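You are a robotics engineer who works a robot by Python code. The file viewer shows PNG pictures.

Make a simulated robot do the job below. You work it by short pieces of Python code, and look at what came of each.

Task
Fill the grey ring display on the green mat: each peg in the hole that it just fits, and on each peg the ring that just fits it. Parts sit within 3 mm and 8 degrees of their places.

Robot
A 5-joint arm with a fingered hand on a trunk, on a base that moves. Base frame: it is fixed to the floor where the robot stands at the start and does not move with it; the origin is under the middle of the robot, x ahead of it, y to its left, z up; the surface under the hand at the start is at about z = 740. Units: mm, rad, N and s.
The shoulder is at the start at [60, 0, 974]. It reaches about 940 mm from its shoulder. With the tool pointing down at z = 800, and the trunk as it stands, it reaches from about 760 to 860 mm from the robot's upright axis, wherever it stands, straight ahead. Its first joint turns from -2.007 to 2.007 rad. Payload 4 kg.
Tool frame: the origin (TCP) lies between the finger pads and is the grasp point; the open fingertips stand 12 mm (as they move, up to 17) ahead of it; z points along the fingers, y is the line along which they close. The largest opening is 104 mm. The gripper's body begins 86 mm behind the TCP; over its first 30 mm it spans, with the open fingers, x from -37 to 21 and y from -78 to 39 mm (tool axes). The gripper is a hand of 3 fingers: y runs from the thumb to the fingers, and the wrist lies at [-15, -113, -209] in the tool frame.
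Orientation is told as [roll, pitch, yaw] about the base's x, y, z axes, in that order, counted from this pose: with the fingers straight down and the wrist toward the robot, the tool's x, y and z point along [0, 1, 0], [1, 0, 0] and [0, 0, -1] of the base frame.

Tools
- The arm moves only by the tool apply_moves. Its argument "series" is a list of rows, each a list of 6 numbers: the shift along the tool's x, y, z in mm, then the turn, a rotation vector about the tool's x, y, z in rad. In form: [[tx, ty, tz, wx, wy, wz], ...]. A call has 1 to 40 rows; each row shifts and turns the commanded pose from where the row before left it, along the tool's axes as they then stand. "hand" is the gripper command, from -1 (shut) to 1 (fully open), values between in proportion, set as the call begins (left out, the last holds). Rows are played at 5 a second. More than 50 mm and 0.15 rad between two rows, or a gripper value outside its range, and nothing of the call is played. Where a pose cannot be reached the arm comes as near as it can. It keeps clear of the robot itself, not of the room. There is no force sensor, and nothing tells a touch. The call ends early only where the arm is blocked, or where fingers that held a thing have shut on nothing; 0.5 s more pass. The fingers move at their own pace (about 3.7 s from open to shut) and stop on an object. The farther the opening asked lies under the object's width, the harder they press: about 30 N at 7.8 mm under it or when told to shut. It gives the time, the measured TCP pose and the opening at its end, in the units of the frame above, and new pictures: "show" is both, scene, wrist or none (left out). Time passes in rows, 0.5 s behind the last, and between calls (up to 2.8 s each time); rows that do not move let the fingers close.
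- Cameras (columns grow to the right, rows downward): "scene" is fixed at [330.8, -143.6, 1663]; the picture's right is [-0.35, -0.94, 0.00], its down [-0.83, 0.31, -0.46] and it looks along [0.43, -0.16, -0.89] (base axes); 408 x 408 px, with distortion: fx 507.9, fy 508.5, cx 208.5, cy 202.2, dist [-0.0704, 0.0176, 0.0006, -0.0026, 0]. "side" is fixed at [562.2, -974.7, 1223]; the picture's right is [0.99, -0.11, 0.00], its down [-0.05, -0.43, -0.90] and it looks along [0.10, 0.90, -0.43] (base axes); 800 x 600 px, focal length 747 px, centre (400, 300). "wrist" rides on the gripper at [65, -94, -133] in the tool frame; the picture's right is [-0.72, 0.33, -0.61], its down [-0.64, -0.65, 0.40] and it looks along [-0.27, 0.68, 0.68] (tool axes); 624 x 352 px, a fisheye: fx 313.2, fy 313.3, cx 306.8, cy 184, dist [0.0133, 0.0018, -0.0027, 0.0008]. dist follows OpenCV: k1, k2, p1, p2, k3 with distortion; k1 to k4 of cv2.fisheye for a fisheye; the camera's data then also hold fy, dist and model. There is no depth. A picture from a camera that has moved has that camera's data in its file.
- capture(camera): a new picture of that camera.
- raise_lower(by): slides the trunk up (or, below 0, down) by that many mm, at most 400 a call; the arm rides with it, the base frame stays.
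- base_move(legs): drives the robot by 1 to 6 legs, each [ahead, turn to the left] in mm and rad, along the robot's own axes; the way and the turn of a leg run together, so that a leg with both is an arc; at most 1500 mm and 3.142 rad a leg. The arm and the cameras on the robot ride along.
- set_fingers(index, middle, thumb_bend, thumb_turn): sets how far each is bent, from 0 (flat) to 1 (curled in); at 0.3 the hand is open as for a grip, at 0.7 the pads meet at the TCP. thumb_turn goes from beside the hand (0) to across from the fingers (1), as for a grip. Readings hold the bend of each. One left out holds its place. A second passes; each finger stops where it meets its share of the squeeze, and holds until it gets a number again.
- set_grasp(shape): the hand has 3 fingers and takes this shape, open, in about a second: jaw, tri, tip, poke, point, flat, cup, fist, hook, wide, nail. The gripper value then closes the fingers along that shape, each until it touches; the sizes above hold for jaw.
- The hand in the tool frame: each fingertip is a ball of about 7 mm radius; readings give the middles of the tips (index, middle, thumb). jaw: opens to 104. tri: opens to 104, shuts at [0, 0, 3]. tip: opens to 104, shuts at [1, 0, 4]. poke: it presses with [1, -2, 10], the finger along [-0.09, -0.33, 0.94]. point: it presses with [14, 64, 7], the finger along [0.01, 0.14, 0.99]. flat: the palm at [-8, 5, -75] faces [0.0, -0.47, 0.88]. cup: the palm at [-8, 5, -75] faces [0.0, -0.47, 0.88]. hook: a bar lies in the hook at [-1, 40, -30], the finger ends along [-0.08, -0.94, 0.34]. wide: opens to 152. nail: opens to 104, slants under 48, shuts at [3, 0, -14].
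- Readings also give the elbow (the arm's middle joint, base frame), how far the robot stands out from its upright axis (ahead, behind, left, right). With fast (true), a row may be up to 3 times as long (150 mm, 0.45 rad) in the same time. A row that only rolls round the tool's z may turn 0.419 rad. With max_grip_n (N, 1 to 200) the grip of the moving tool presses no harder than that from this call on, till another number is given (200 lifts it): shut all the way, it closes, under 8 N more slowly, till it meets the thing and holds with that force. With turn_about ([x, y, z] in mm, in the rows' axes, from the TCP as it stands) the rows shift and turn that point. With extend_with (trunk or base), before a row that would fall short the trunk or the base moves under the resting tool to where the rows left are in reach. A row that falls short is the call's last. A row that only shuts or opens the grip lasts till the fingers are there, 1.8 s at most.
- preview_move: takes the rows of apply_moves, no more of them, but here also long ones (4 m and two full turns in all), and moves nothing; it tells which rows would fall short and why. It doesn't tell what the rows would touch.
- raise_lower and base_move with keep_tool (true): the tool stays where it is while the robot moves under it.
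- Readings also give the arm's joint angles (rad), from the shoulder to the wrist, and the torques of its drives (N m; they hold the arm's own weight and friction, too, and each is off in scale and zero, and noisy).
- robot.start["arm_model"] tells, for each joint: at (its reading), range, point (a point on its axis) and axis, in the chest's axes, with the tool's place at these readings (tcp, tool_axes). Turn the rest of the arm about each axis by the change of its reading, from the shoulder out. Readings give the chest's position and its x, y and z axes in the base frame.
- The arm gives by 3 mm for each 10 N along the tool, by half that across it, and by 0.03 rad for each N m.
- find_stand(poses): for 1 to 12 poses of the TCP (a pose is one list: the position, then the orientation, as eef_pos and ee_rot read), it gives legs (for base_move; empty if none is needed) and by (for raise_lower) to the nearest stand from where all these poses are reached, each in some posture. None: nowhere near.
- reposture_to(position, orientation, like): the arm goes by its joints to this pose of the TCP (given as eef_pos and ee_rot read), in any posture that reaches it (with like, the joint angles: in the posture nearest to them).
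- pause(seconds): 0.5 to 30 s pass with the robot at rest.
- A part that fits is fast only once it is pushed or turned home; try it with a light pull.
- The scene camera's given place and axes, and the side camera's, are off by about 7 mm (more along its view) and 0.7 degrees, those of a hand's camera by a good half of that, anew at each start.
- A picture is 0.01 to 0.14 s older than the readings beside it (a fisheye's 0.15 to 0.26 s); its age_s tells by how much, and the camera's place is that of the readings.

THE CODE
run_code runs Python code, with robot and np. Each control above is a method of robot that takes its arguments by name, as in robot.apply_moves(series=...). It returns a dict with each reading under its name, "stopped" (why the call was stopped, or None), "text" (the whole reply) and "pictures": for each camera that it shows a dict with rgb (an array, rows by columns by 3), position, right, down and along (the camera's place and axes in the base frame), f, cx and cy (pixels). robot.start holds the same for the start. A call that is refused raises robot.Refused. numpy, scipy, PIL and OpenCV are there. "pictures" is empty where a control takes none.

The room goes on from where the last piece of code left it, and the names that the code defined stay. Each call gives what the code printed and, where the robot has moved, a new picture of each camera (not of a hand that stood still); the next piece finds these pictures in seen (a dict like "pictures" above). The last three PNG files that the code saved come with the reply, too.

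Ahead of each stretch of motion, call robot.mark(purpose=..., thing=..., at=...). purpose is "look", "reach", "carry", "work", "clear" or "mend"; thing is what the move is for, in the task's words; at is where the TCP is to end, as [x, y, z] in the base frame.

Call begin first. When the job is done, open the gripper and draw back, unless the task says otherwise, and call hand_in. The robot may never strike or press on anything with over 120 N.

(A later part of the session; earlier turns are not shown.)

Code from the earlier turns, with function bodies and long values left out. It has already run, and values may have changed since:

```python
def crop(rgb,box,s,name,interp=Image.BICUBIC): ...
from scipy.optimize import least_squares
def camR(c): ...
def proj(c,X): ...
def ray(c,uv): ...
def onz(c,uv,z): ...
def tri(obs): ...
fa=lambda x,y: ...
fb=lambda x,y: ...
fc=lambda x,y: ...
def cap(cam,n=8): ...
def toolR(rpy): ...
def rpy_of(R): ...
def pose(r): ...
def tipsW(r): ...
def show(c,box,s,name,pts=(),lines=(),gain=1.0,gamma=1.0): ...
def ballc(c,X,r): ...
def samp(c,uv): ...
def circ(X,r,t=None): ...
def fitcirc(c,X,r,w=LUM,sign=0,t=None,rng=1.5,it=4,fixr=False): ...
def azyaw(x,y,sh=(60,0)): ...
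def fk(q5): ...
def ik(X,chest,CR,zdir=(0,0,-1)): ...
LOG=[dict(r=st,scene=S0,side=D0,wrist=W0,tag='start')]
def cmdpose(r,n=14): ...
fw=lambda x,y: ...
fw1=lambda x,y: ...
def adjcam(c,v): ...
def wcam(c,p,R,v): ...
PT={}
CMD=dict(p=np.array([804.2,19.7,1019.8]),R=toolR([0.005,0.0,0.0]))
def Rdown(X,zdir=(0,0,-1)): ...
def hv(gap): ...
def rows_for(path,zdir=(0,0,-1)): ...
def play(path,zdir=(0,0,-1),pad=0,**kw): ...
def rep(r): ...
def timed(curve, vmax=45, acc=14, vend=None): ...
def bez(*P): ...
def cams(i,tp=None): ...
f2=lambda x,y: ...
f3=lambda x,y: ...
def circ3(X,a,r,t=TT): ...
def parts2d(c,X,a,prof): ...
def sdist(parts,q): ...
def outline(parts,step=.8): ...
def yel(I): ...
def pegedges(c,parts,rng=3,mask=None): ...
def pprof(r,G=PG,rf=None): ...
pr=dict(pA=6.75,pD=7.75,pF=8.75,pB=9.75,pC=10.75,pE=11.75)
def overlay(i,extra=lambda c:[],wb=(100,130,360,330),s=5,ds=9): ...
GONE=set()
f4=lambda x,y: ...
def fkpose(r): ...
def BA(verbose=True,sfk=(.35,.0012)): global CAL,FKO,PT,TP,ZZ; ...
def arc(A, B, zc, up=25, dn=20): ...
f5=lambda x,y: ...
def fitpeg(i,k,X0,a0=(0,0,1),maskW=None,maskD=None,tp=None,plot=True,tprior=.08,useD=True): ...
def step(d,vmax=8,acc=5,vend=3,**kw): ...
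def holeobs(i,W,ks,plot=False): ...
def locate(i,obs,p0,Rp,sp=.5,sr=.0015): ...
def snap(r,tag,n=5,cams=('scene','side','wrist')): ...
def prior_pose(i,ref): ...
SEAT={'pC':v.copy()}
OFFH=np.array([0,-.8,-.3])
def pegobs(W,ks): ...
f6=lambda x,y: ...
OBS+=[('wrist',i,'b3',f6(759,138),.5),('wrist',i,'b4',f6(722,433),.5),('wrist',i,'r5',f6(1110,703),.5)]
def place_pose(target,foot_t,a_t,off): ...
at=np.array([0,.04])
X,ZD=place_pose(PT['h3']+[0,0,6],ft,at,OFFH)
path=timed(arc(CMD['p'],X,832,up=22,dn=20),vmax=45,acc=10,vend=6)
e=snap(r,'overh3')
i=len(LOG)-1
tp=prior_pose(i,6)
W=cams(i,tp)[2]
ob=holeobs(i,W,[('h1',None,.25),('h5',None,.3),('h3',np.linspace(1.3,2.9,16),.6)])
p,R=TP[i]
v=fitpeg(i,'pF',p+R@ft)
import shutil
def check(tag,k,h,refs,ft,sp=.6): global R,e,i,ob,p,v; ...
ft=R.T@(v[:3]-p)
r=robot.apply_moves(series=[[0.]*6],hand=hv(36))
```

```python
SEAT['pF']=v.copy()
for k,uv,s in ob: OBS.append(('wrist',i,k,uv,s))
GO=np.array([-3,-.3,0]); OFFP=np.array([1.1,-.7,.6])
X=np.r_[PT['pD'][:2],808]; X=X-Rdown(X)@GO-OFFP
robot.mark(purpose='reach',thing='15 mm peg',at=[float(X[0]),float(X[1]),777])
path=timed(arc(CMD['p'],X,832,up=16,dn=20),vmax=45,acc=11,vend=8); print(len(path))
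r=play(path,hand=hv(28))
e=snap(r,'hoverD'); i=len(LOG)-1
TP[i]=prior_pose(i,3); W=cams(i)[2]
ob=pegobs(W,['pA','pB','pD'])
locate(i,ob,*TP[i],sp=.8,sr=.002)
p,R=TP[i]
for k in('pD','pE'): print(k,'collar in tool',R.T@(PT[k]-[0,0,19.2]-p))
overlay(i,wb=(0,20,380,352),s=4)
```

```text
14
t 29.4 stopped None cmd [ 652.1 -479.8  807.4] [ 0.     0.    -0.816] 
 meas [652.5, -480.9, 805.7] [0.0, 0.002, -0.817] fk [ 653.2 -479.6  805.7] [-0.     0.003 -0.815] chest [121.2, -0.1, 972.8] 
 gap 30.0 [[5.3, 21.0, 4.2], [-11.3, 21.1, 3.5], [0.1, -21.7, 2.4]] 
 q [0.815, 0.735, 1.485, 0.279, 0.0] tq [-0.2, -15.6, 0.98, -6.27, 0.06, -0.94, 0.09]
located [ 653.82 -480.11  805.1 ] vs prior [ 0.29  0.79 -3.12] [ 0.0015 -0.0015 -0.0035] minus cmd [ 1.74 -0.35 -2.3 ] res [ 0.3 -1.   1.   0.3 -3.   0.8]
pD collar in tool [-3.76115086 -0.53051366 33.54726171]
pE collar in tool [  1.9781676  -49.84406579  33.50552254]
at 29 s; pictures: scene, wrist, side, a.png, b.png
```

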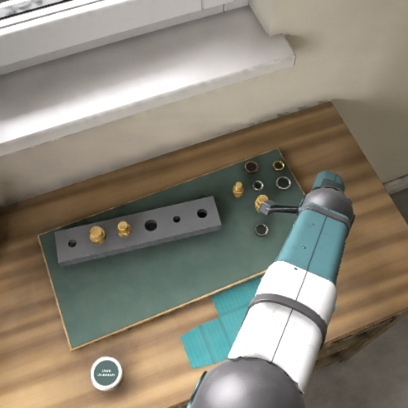

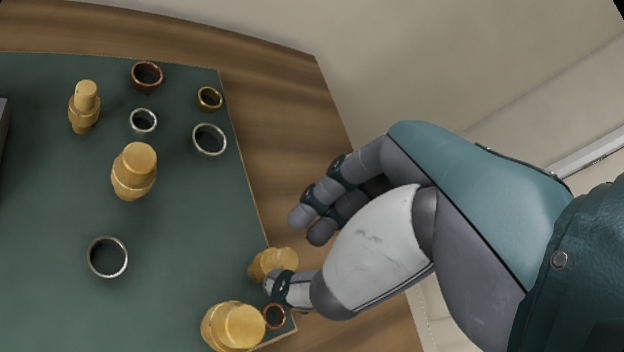

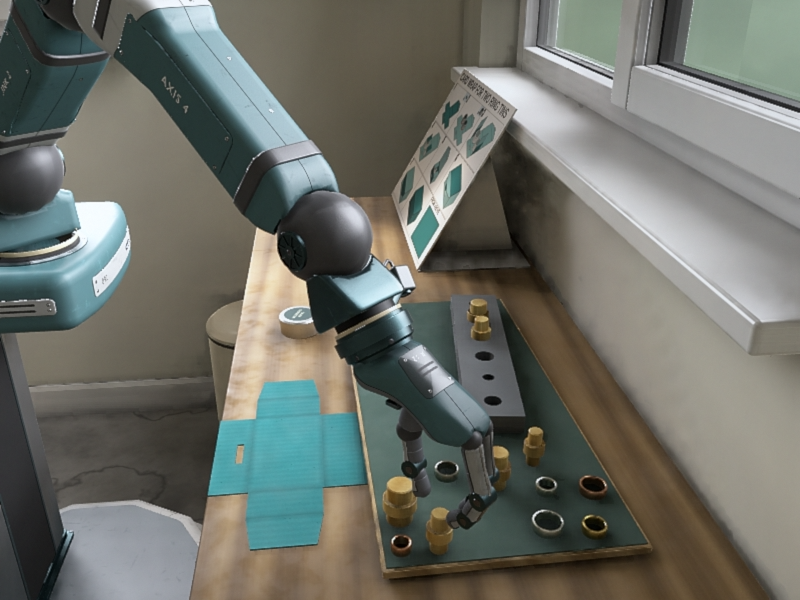

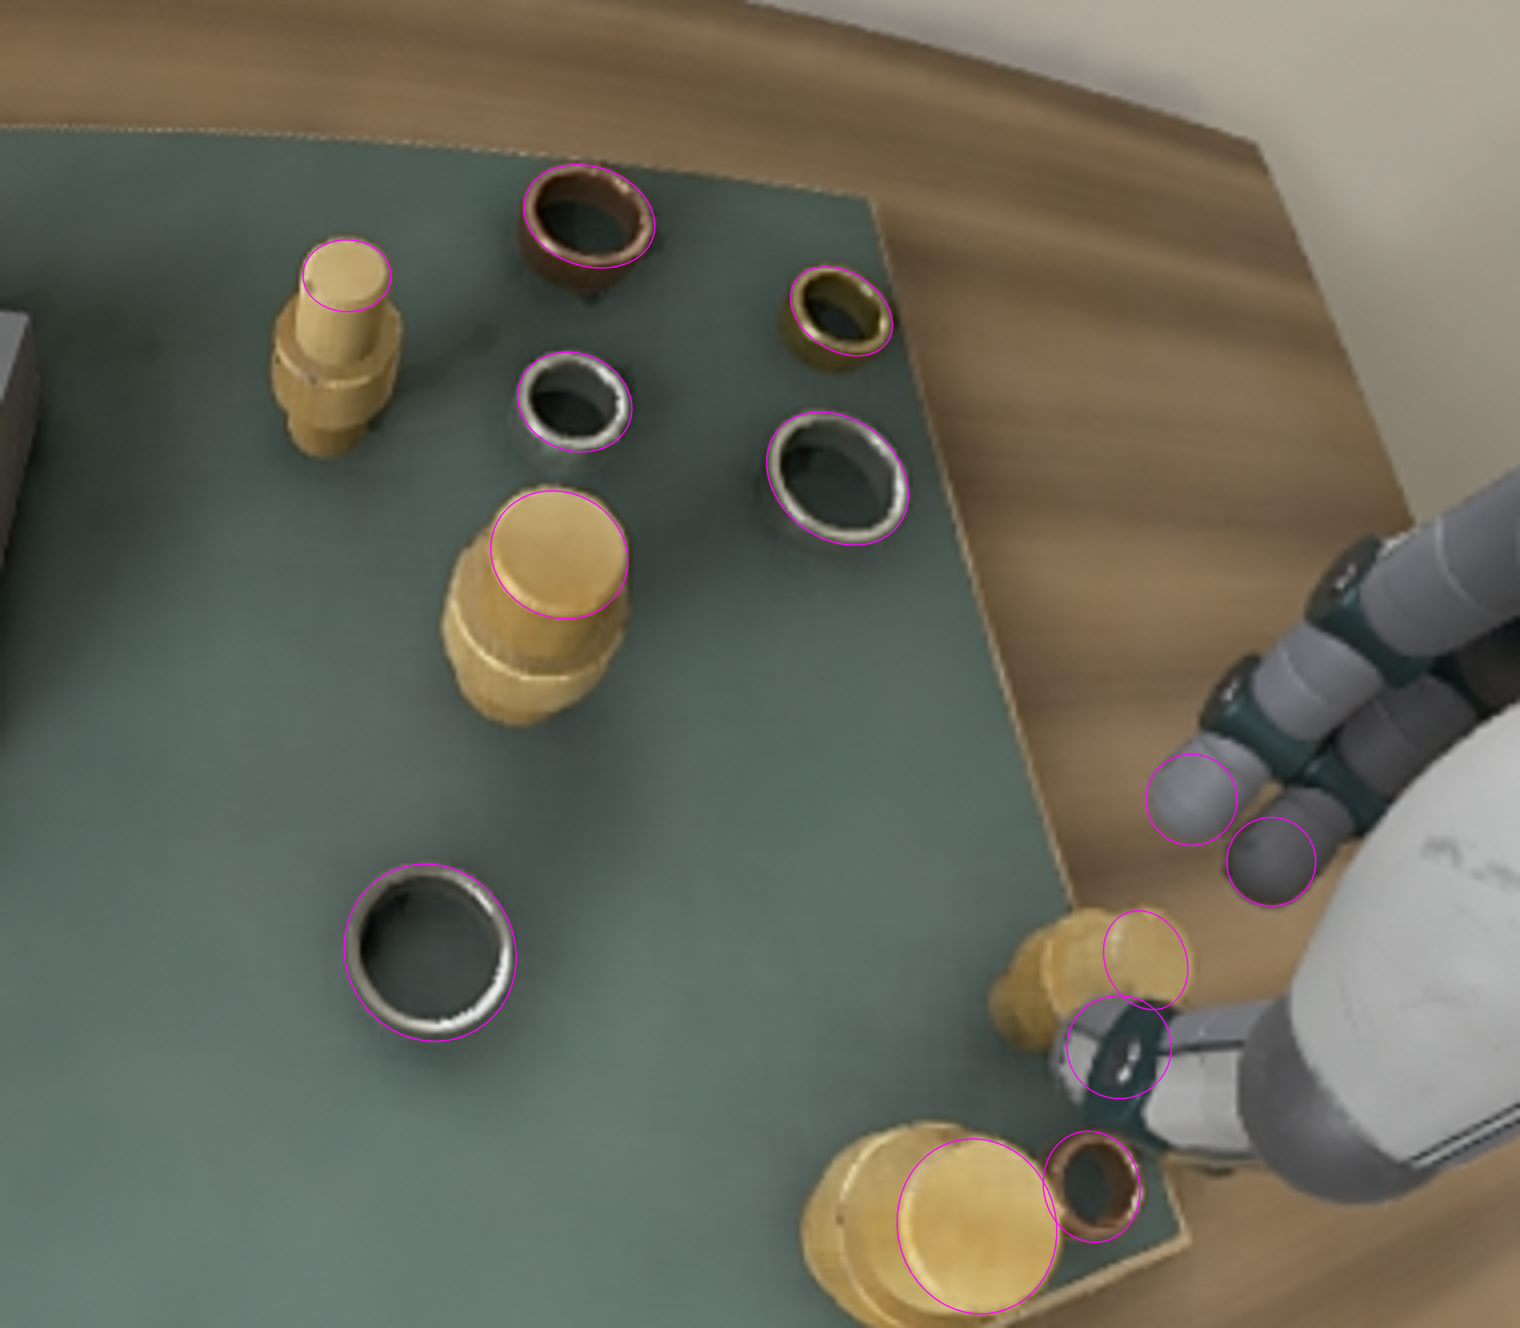

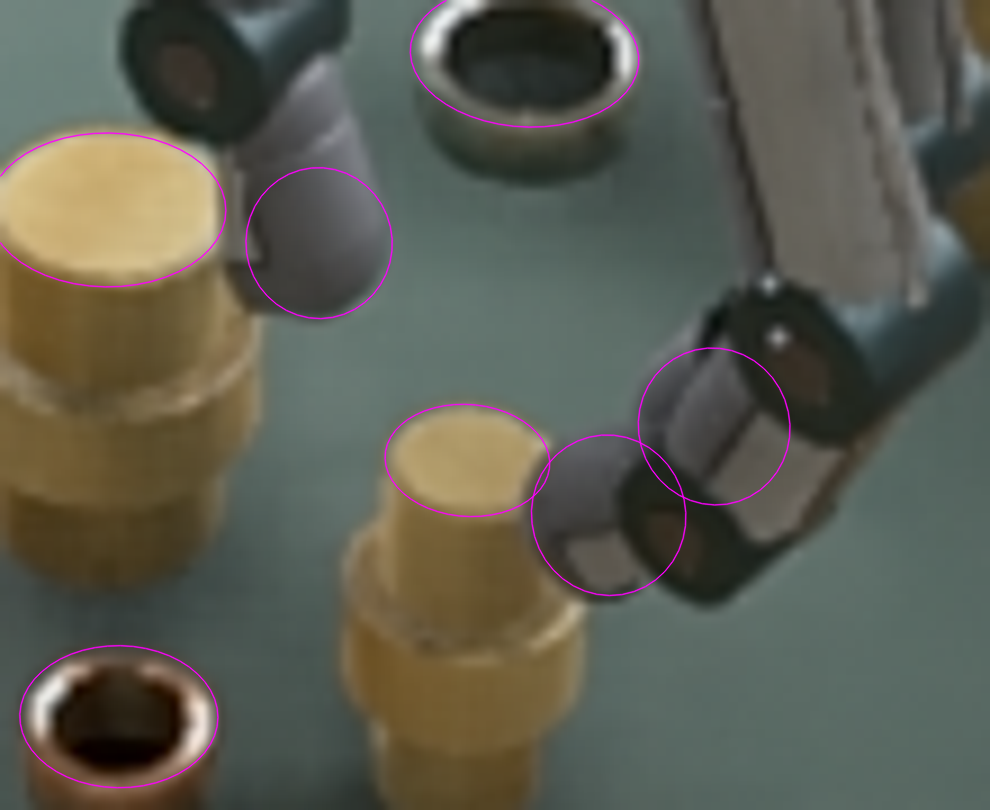

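```python
f7=lambda x,y:np.array([x/4,20+y/4])
for k,uv,s in ob[:2]: OBS.append(('wrist',i,k,uv,s))
for k,uv in dict(r1=f7(590,216),r2=f7(842,310),r3=f7(575,401),r4=f7(838,478),r5=f7(430,950),r6=f7(1096,1186),pE=f7(980,1224),pD=f7(1150,957),m3=f7(873,198),m4=f7(1188,1238)).items(): OBS.append(('wrist',i,k,uv,.5))
d=CMD['R']@np.array([-.3,-.4,0]); d[2]=777-CMD['p'][2]
r=step(d,vmax=9,acc=5,vend=3.5)
e=snap(r,'atD',cams=('side','wrist')); i=len(LOG)-1
TP[i]=prior_pose(i,3); W=cams(i)[2]
ob=pegobs(W,['pA','pB','pD'])
locate(i,ob,*TP[i],sp=.8,sr=.002)
p,R=TP[i]; Xp=onz(cams(i)[2],ob[-1][1],ZZ['peg'])[0]; print(Xp,PT['pD'],'collar in tool',R.T@(Xp-[0,0,19.2]-p))
overlay(i,wb=(180,170,380,352),s=5)
```

```text
t 30.9 stopped None cmd [ 651.6 -479.7  777. ] [ 0.     0.    -0.817] 
 meas [651.9, -479.7, 776.6] [0.0, 0.002, -0.817] fk [ 652.5 -478.9  775.8] [-0.     0.003 -0.815] chest [121.2, -0.1, 972.8] 
 gap 29.9 [[5.3, 21.0, 4.2], [-11.3, 21.1, 3.5], [0.1, -21.7, 2.4]] 
 q [0.815, 0.782, 1.497, 0.22, 0.0] tq [-0.43, -16.1, 0.79, -5.36, 0.05, -1.19, 0.13]
located [ 652.55 -479.38  775.63] vs prior [-0.49  1.44 -2.2 ] [ 0.0024 -0.0027 -0.003 ] minus cmd [ 0.96  0.29 -1.37] res [-0.2 -1.3  1.5  0.3 -2.8  1.4]
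[ 650.91212361 -483.09714688  790.75036855] [ 650.78208338 -482.28043795  790.75036855] collar in tool [-3.75194873  1.58825858  4.06575099]
at 31 s; pictures: scene, wrist, side, a.png, b.png
```

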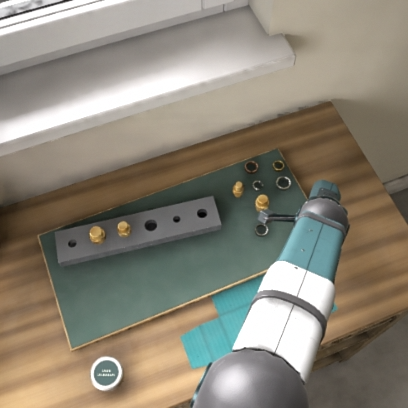

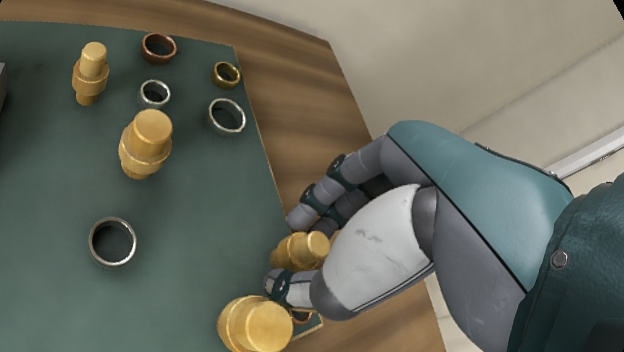

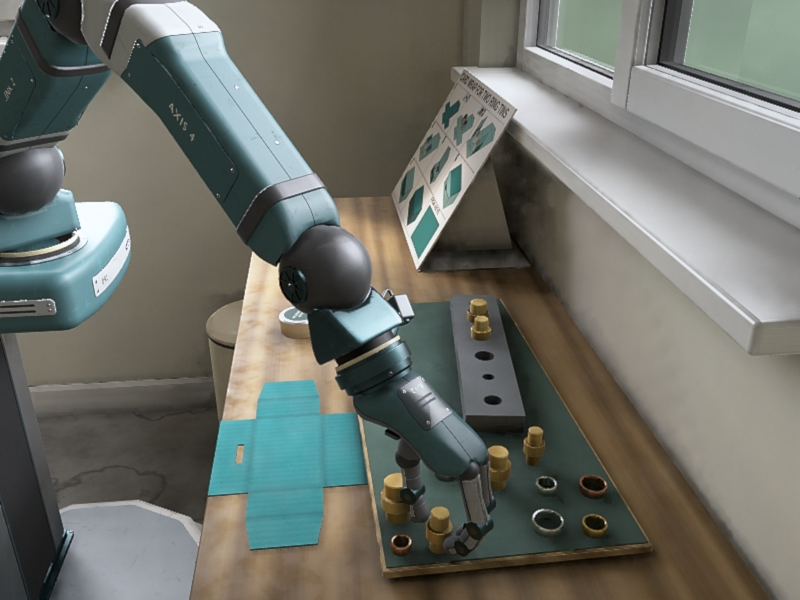

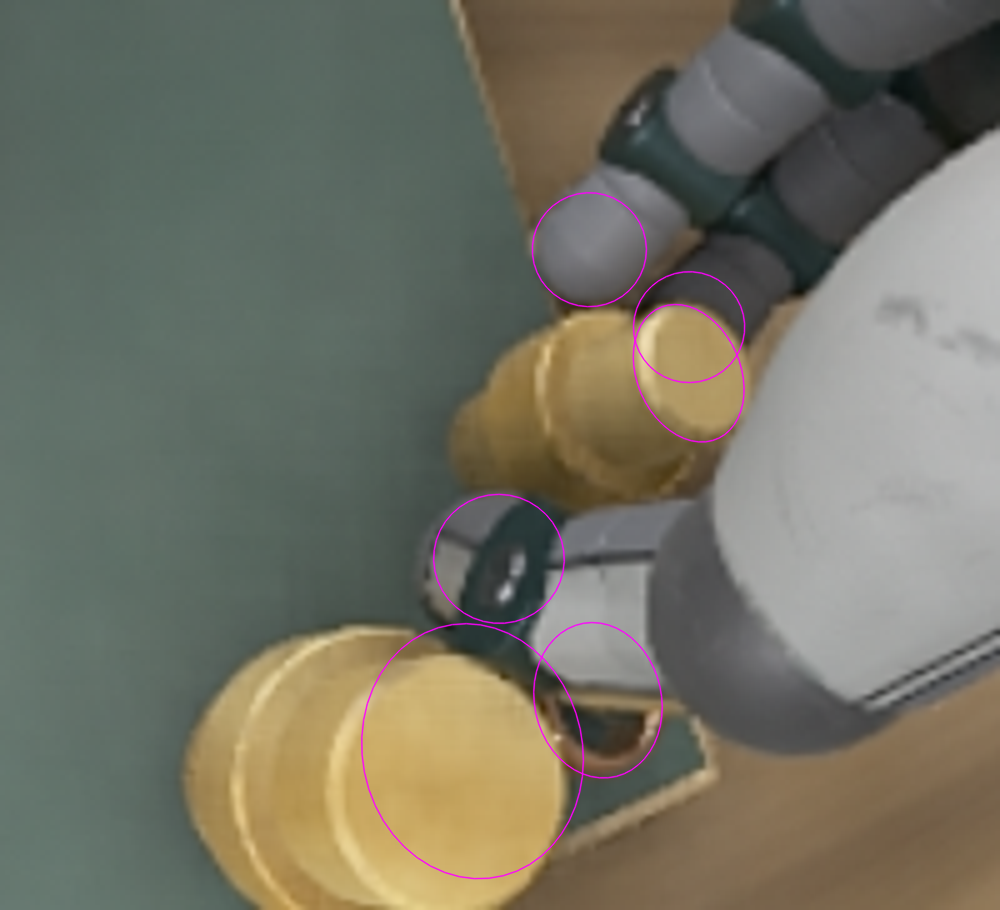

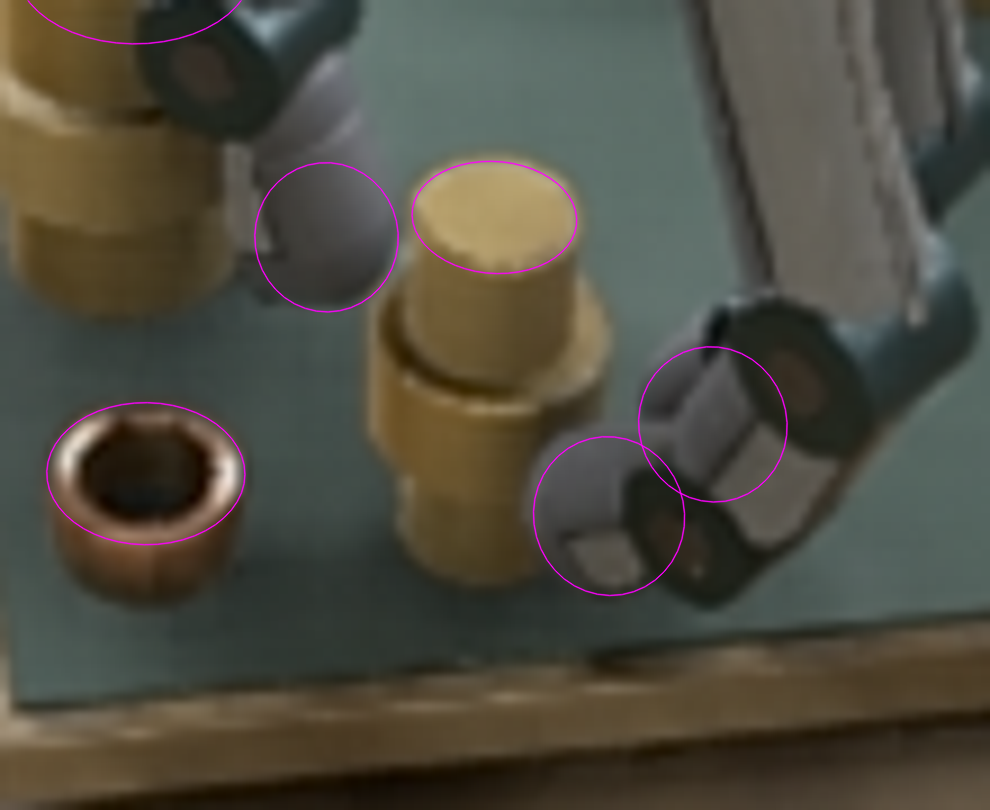

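```python
vE=fitpeg(i,'pE',np.r_[PT['pE'][:2]+[-2.5,2.5],752.3]); print(PT['pE'])
show(LOG[i]['side'],(365,460,465,570),9,'b.png',gamma=.8)
```

```text
pE foot [ 620.58 -441.23  754.08] tilt [-0.037  0.097] sd [0.128 0.108 0.096 0.006 0.006] n [127, 121] rms 0.39 
 in tool: foot [  2.76 -49.71  21.5 ] collar [  3.59 -51.54   2.2 ]
[ 621.19256829 -442.41530858  790.75036855]
at 31 s; pictures: a.png, b.png
```

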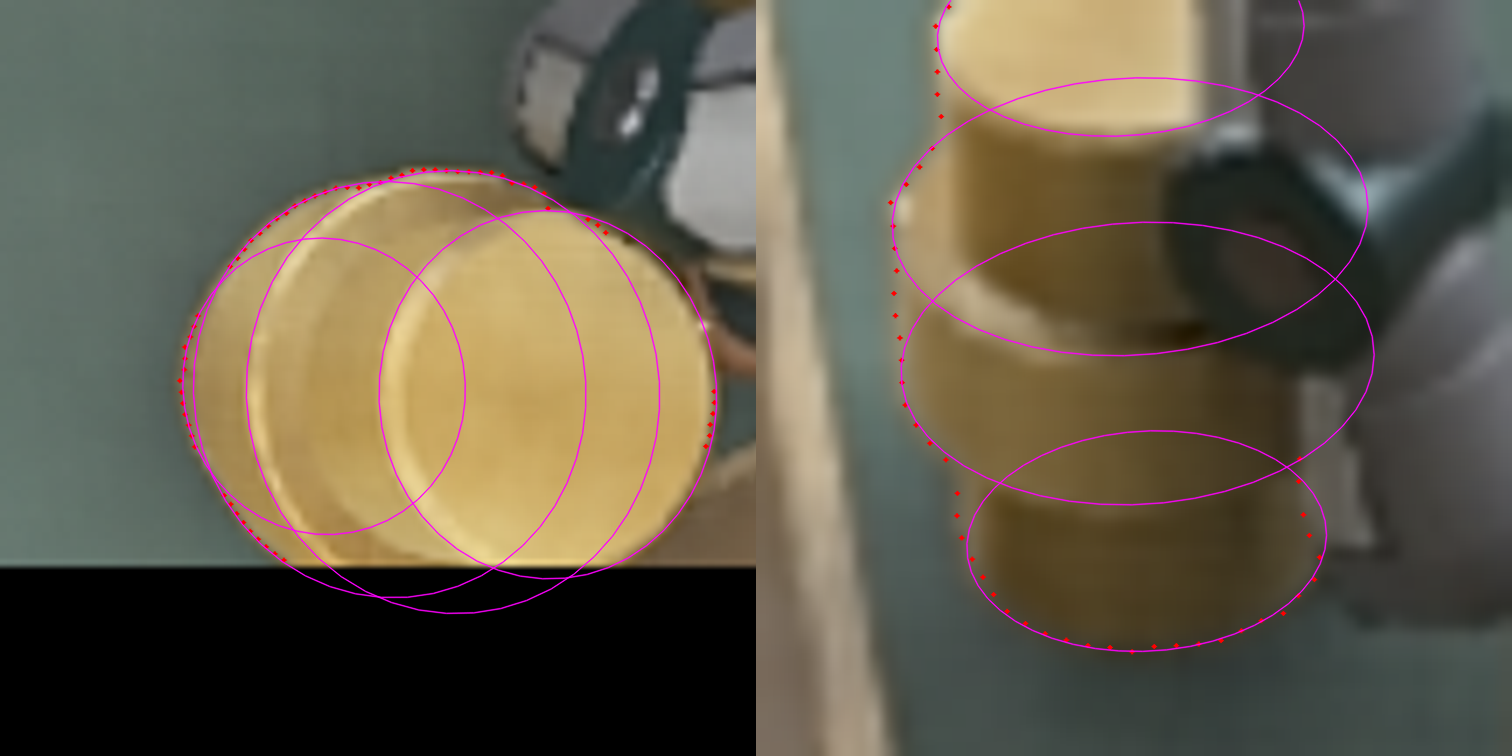

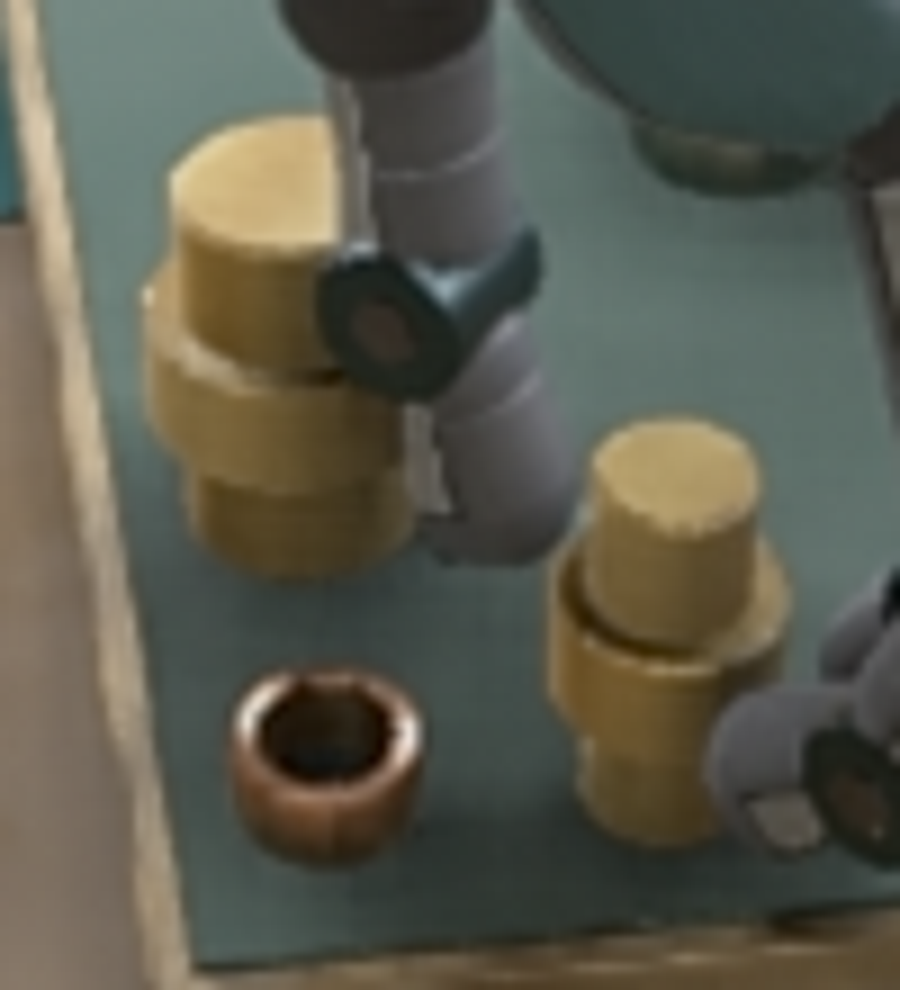

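```python
r=play([CMD['p']+CMD['R']@np.array([-.3,1.5,-1.2])],pad=5,hand=-1,max_grip_n=6)
e=snap(r,'gripD',cams=('side','wrist')); i=len(LOG)-1
TP[i]=prior_pose(i,i-1); W=cams(i)[2]
ob=pegobs(W,['pA','pB']); locate(i,ob,*TP[i],sp=.8,sr=.002)
vE=fitpeg(i,'pE',np.r_[PT['pE'][:2],752.3]); shutil.copy('a.png','c.png')
v=fitpeg(i,'pD',np.r_[PT['pD'][:2],753.3])
show(LOG[i]['side'],(365,460,485,570),9,'b.png',gamma=.8)
```

```text
t 32.6 stopped None cmd [ 652.4 -481.   778.2] [ 0.     0.    -0.817] 
 meas [651.9, -481.2, 778.2] [0.0, 0.002, -0.817] fk [ 653.5 -479.9  778.8] [-0.     0.002 -0.815] chest [121.1, 0.0, 972.8] 
 gap 16.6 [[7.2, 13.1, 3.4], [-11.1, 14.1, 4.3], [1.1, -16.7, 3.1]] 
 q [0.815, 0.78, 1.491, 0.227, 0.0] tq [-0.22, -15.8, 0.96, -5.19, 0.06, -0.98, 0.08]
located [ 652.68 -480.84  776.62] vs prior [-0.68 -0.17 -0.21] [-0.0001 -0.      0.0003] minus cmd [ 0.28  0.12 -1.58] res [-0.1 -0.1  0.2  0.2]
pE foot [ 620.35 -441.47  753.27] tilt [0.005 0.017] sd [0.104 0.083 0.095 0.004 0.004] n [154, 131] rms 0.25 
 in tool: foot [  3.33 -50.86  23.29] collar [  3.69 -51.     3.99]
pD foot [ 647.84 -481.89  753.44] tilt [ 0.007 -0.031] sd [0.124 0.207 0.098 0.005 0.009] n [100, 122] rms 0.33 
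 in tool: foot [-4.31 -2.58 23.16] collar [-4.57 -2.03  3.86]
at 33 s; pictures: scene, wrist, side, c.png, a.png, b.png
```

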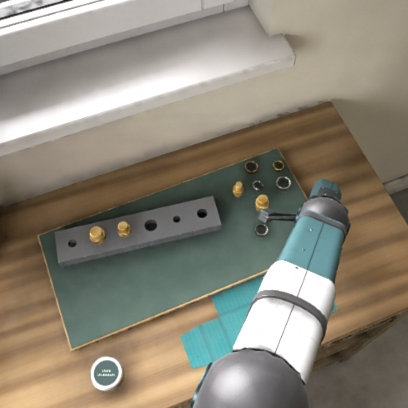

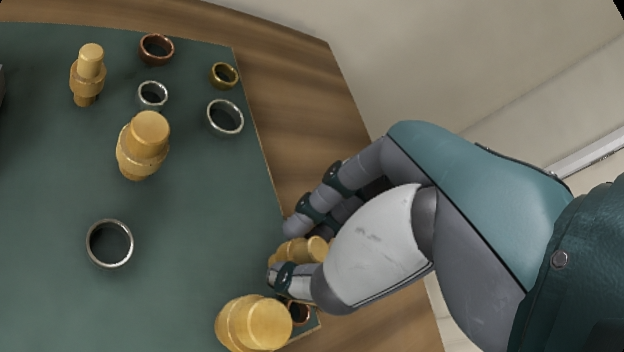

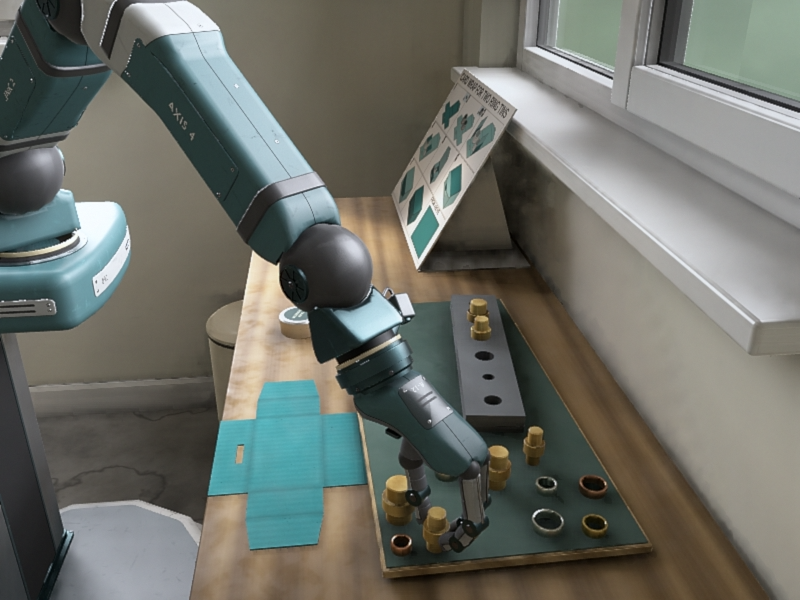

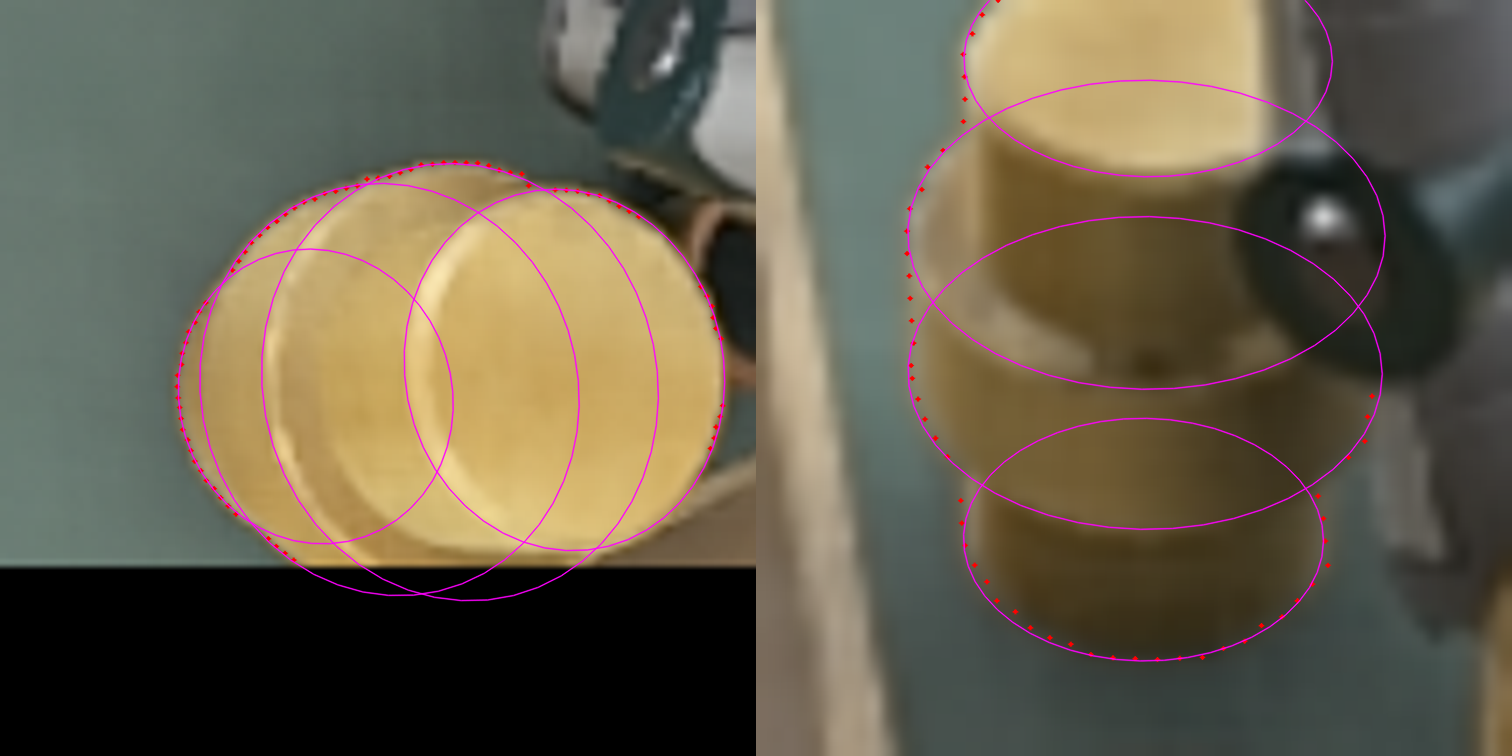

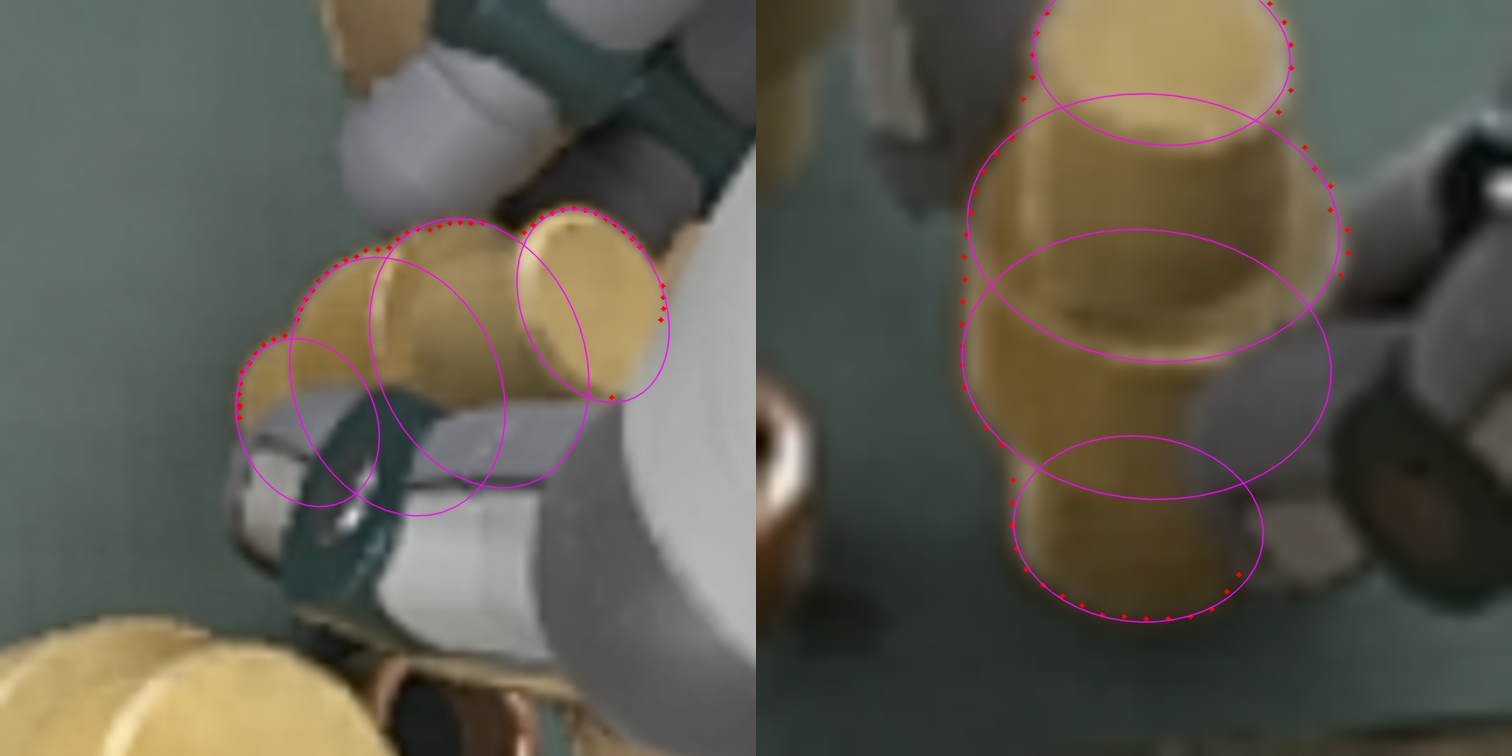

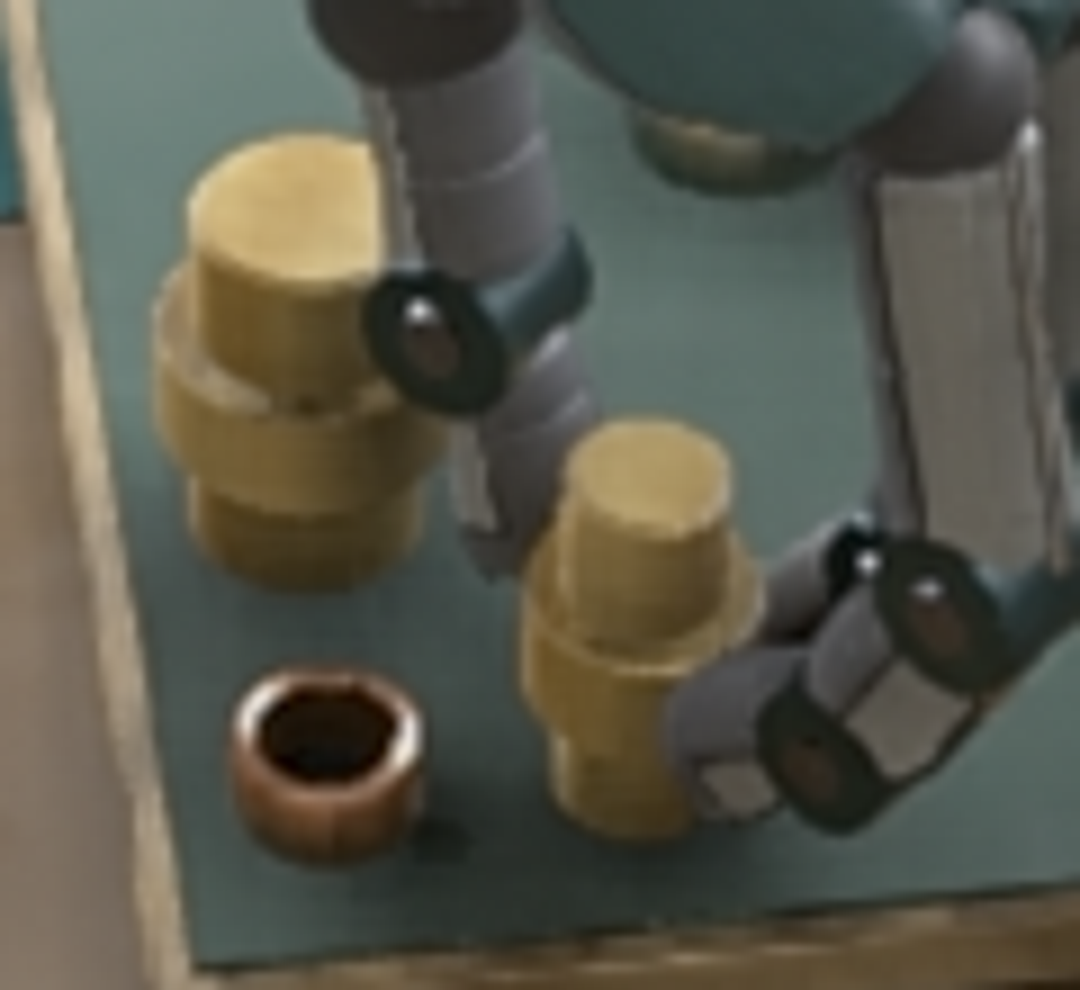

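```python
PE_new=vE[:2]+19*vE[3:]
ft=np.array([-4.2,-2.4,23.1]); at=np.array([0,.02]); OFFH=np.array([.4,-1.,0])
X,ZD=place_pose(PT['h1']+[0,0,6],ft,at,OFFH)
robot.mark(purpose='carry',thing='15 mm peg',at=[float(X[0]),float(X[1]),787])
A=CMD['p']; A2=A+CMD['R']@[0,2,-12]
path=timed(np.r_[bez(A,A2),arc(A2,X,842,up=22,dn=20)],vmax=46,acc=9,vend=6); print(len(path))
r=play(path,ZD); GONE.add('pD')
e=snap(r,'overh1'); i=len(LOG)-1
tp=prior_pose(i,6); TP[i]=tp
overlay(i,wb=(150,110,440,352),s=5)
```

```text
18
t 36.5 stopped None cmd [774.7 -37.1 802.6] [-0.    -0.02  -0.087] 
 meas [774.1, -37.6, 803.1] [-0.001, -0.017, -0.084] fk [773.9 -36.2 801.5] [-0.002 -0.019 -0.084] chest [121.3, 0.0, 972.8] 
 gap 15.5 [[5.7, 11.5, 2.7], [-11.1, 14.1, 4.3], [1.1, -16.7, 3.1]] 
 q [0.086, 0.548, 1.847, 0.082, -0.003] tq [0.16, -13.6, 0.92, -5.15, 0.12, -1.21, 0.17]
at 37 s; pictures: scene, wrist, side, a.png, b.png
```

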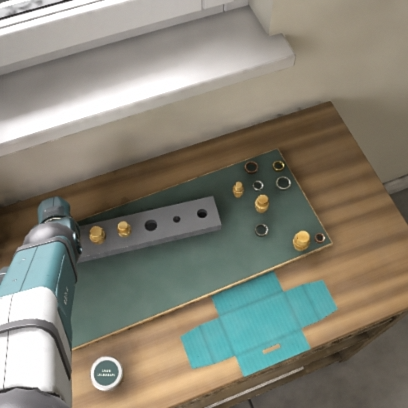

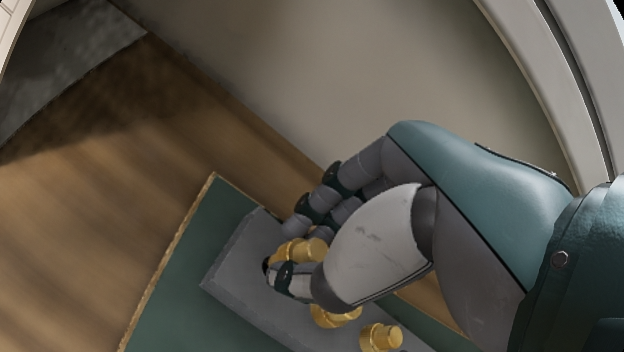

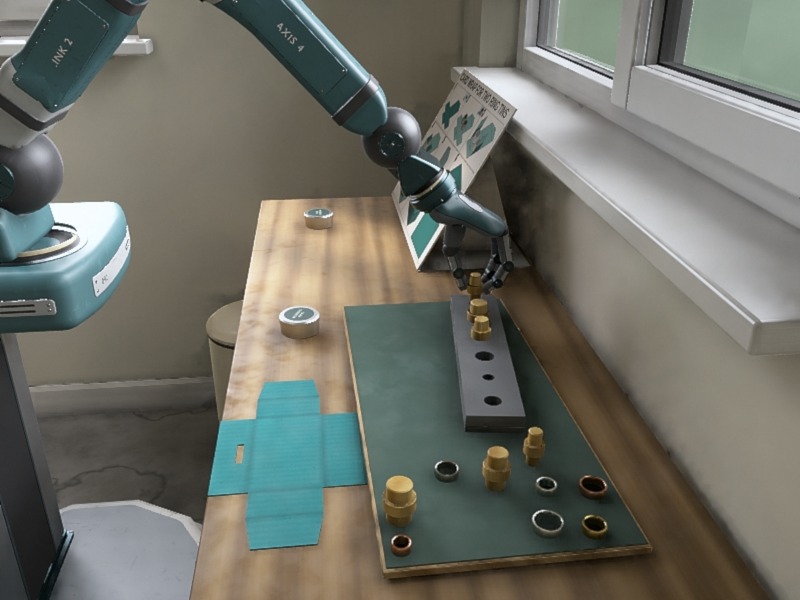

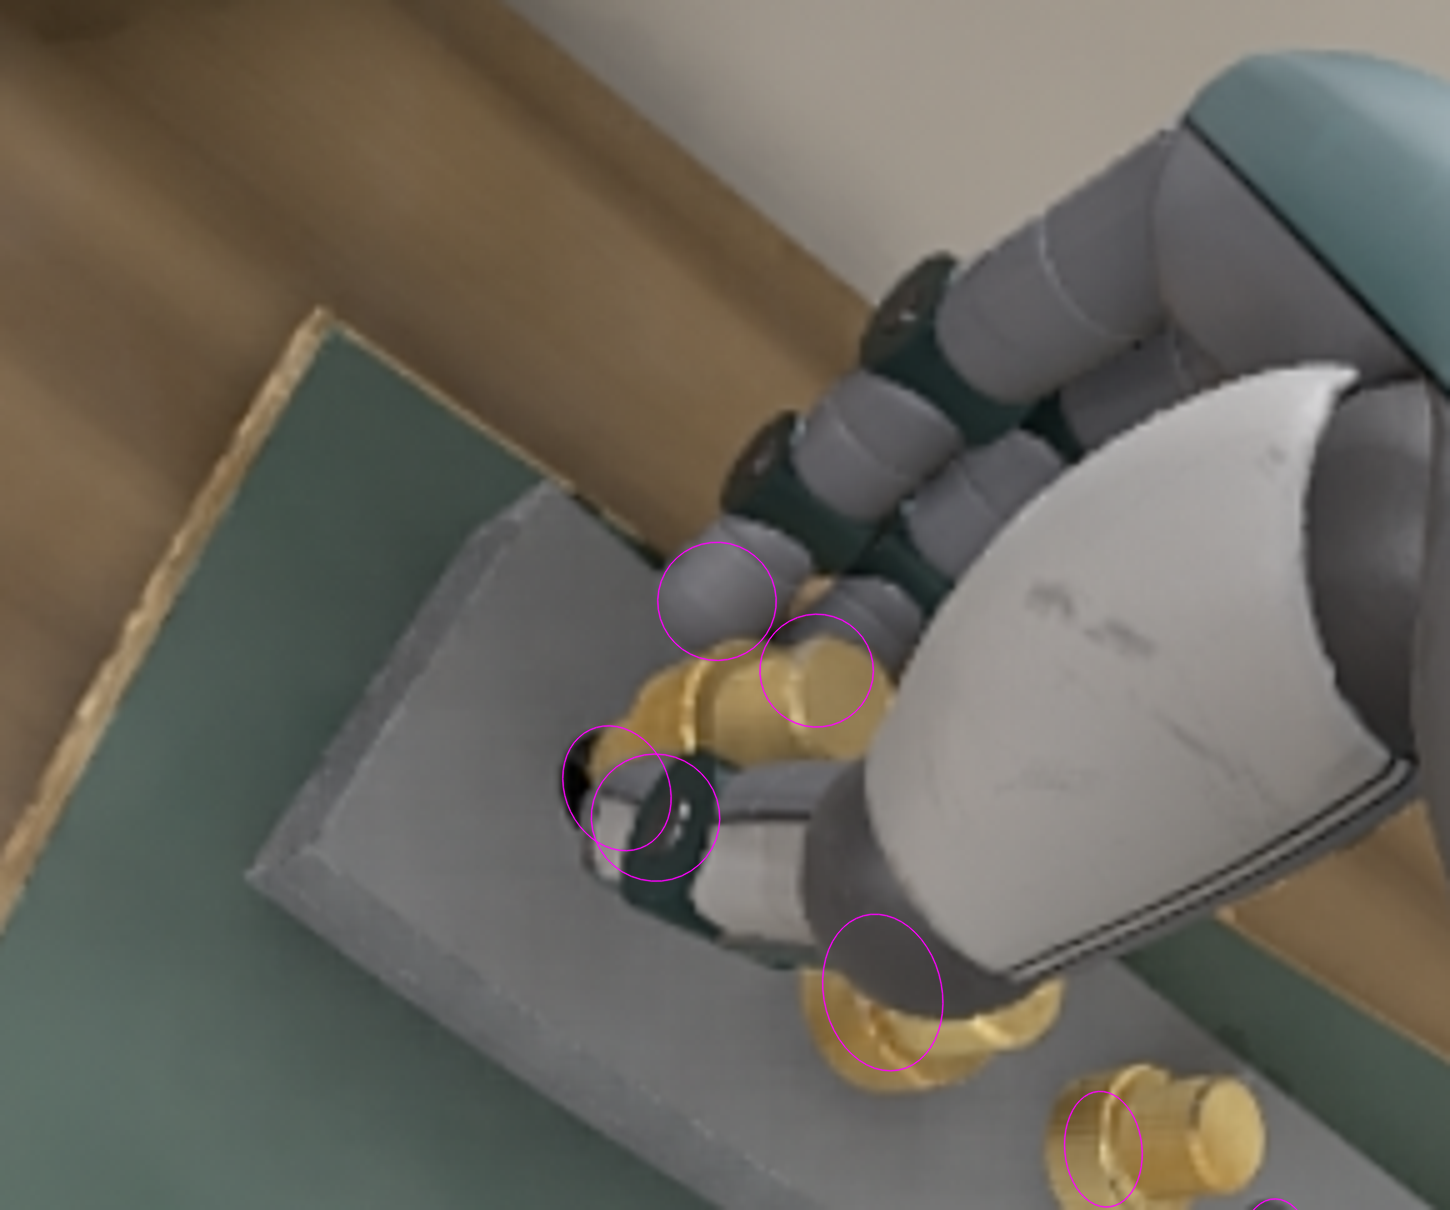

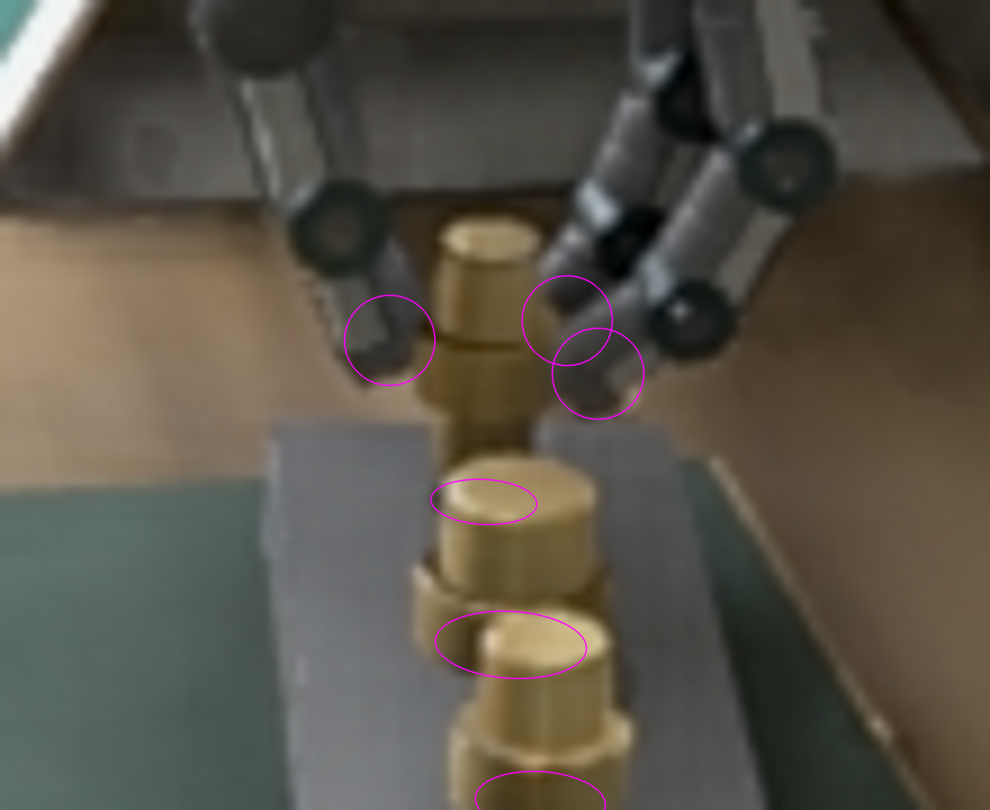

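```python
f8=lambda x,y:np.array([150+x/5,110+y/5])
W=cams(i)[2]
PT['tF']=np.r_[SEAT['pF'][:2]+25*SEAT['pF'][3:],799.1]
ob=[('b2',f8(562,487),.6),('b1',f8(310,847),.5),('m2',f8(324,308),.5),('tF',f8(1229,1134),1.)]+holeobs(i,W,[('h1',np.linspace(1.2,2.4,16),.6)])
locate(i,ob,*tp,sp=.8,sr=.002)
p,R=TP[i]; v=fitpeg(i,'pD',p+R@ft); print('hole-foot',(PT['h1']-v[:3]).round(2))
def fitheld(i,k,ft0,at0,sz=.25):
    # wrist picture only, depth in the hand from the earlier two-camera fit
    S,D,W,p,R=cams(i); prof=pprof(pr[k]); u=np.r_[ft0,at0]
    for rg in (2.5,1.5,1.5):
        g=lambda u:parts2d(W,p+R@u[:3],R@np.r_[u[3:],-1],prof)
        E=pegedges(W,g(u),rg); u0=u.copy()
        o=least_squares(lambda d:np.r_[sdist(g(u0+d),E)/.35,((u0+d)[2]-ft0[2])/sz*np.ones(4),((u0+d)[3:]-at0)/.02],np.zeros(5),loss='cauchy',f_scale=1.5,x_scale=[1,1,1,.03,.03]); u=u0+o.x
    print('held: foot in tool',u[:3].round(2),'lean',u[3:].round(3)); return u
u=fitheld(i,'pD',np.array([-4.3,-2.6,23.16]),np.array([-.013,.028])); print('hole-foot',(PT['h1']-p-R@u[:3]).round(2))
S,D,W,p,R=cams(i)
bar=np.array([PT[k] for k in('b1','b2','b3','b4','b1')]); barl=np.concatenate([np.linspace(a,b,30) for a,b in zip(bar[:-1],bar[1:])])
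show(W,(190,190,330,320),8,'b.png',lines=[proj(W,barl),proj(W,circ(PT['h1'],8.2))],gamma=.8,gain=1.3)
```

```text
located [775.06 -37.49 802.97] vs prior [0.48 0.39 0.68] [-0.0003  0.0002  0.0005] minus cmd [ 0.35 -0.42  0.32] res [-4.  -2.2  0.6 -0.1  0.3  0.2  0.9  0.3  0.4  0.7]
pD foot [773.06 -41.87 779.79] tilt [-0.037 -0.003] sd [0.325 0.224 0.413 0.01  0.008] n [94, 40] rms 0.55 
 in tool: foot [-4.49 -2.19 23.15] collar [-4.65 -2.41  3.83]
hole-foot [-0.25 -0.21 -6.28]
held: foot in tool [-4.48 -2.32 23.16] lean [-0.009 -0.005]
hole-foot [-0.13 -0.23 -6.26]
at 37 s; pictures: a.png, b.png
```

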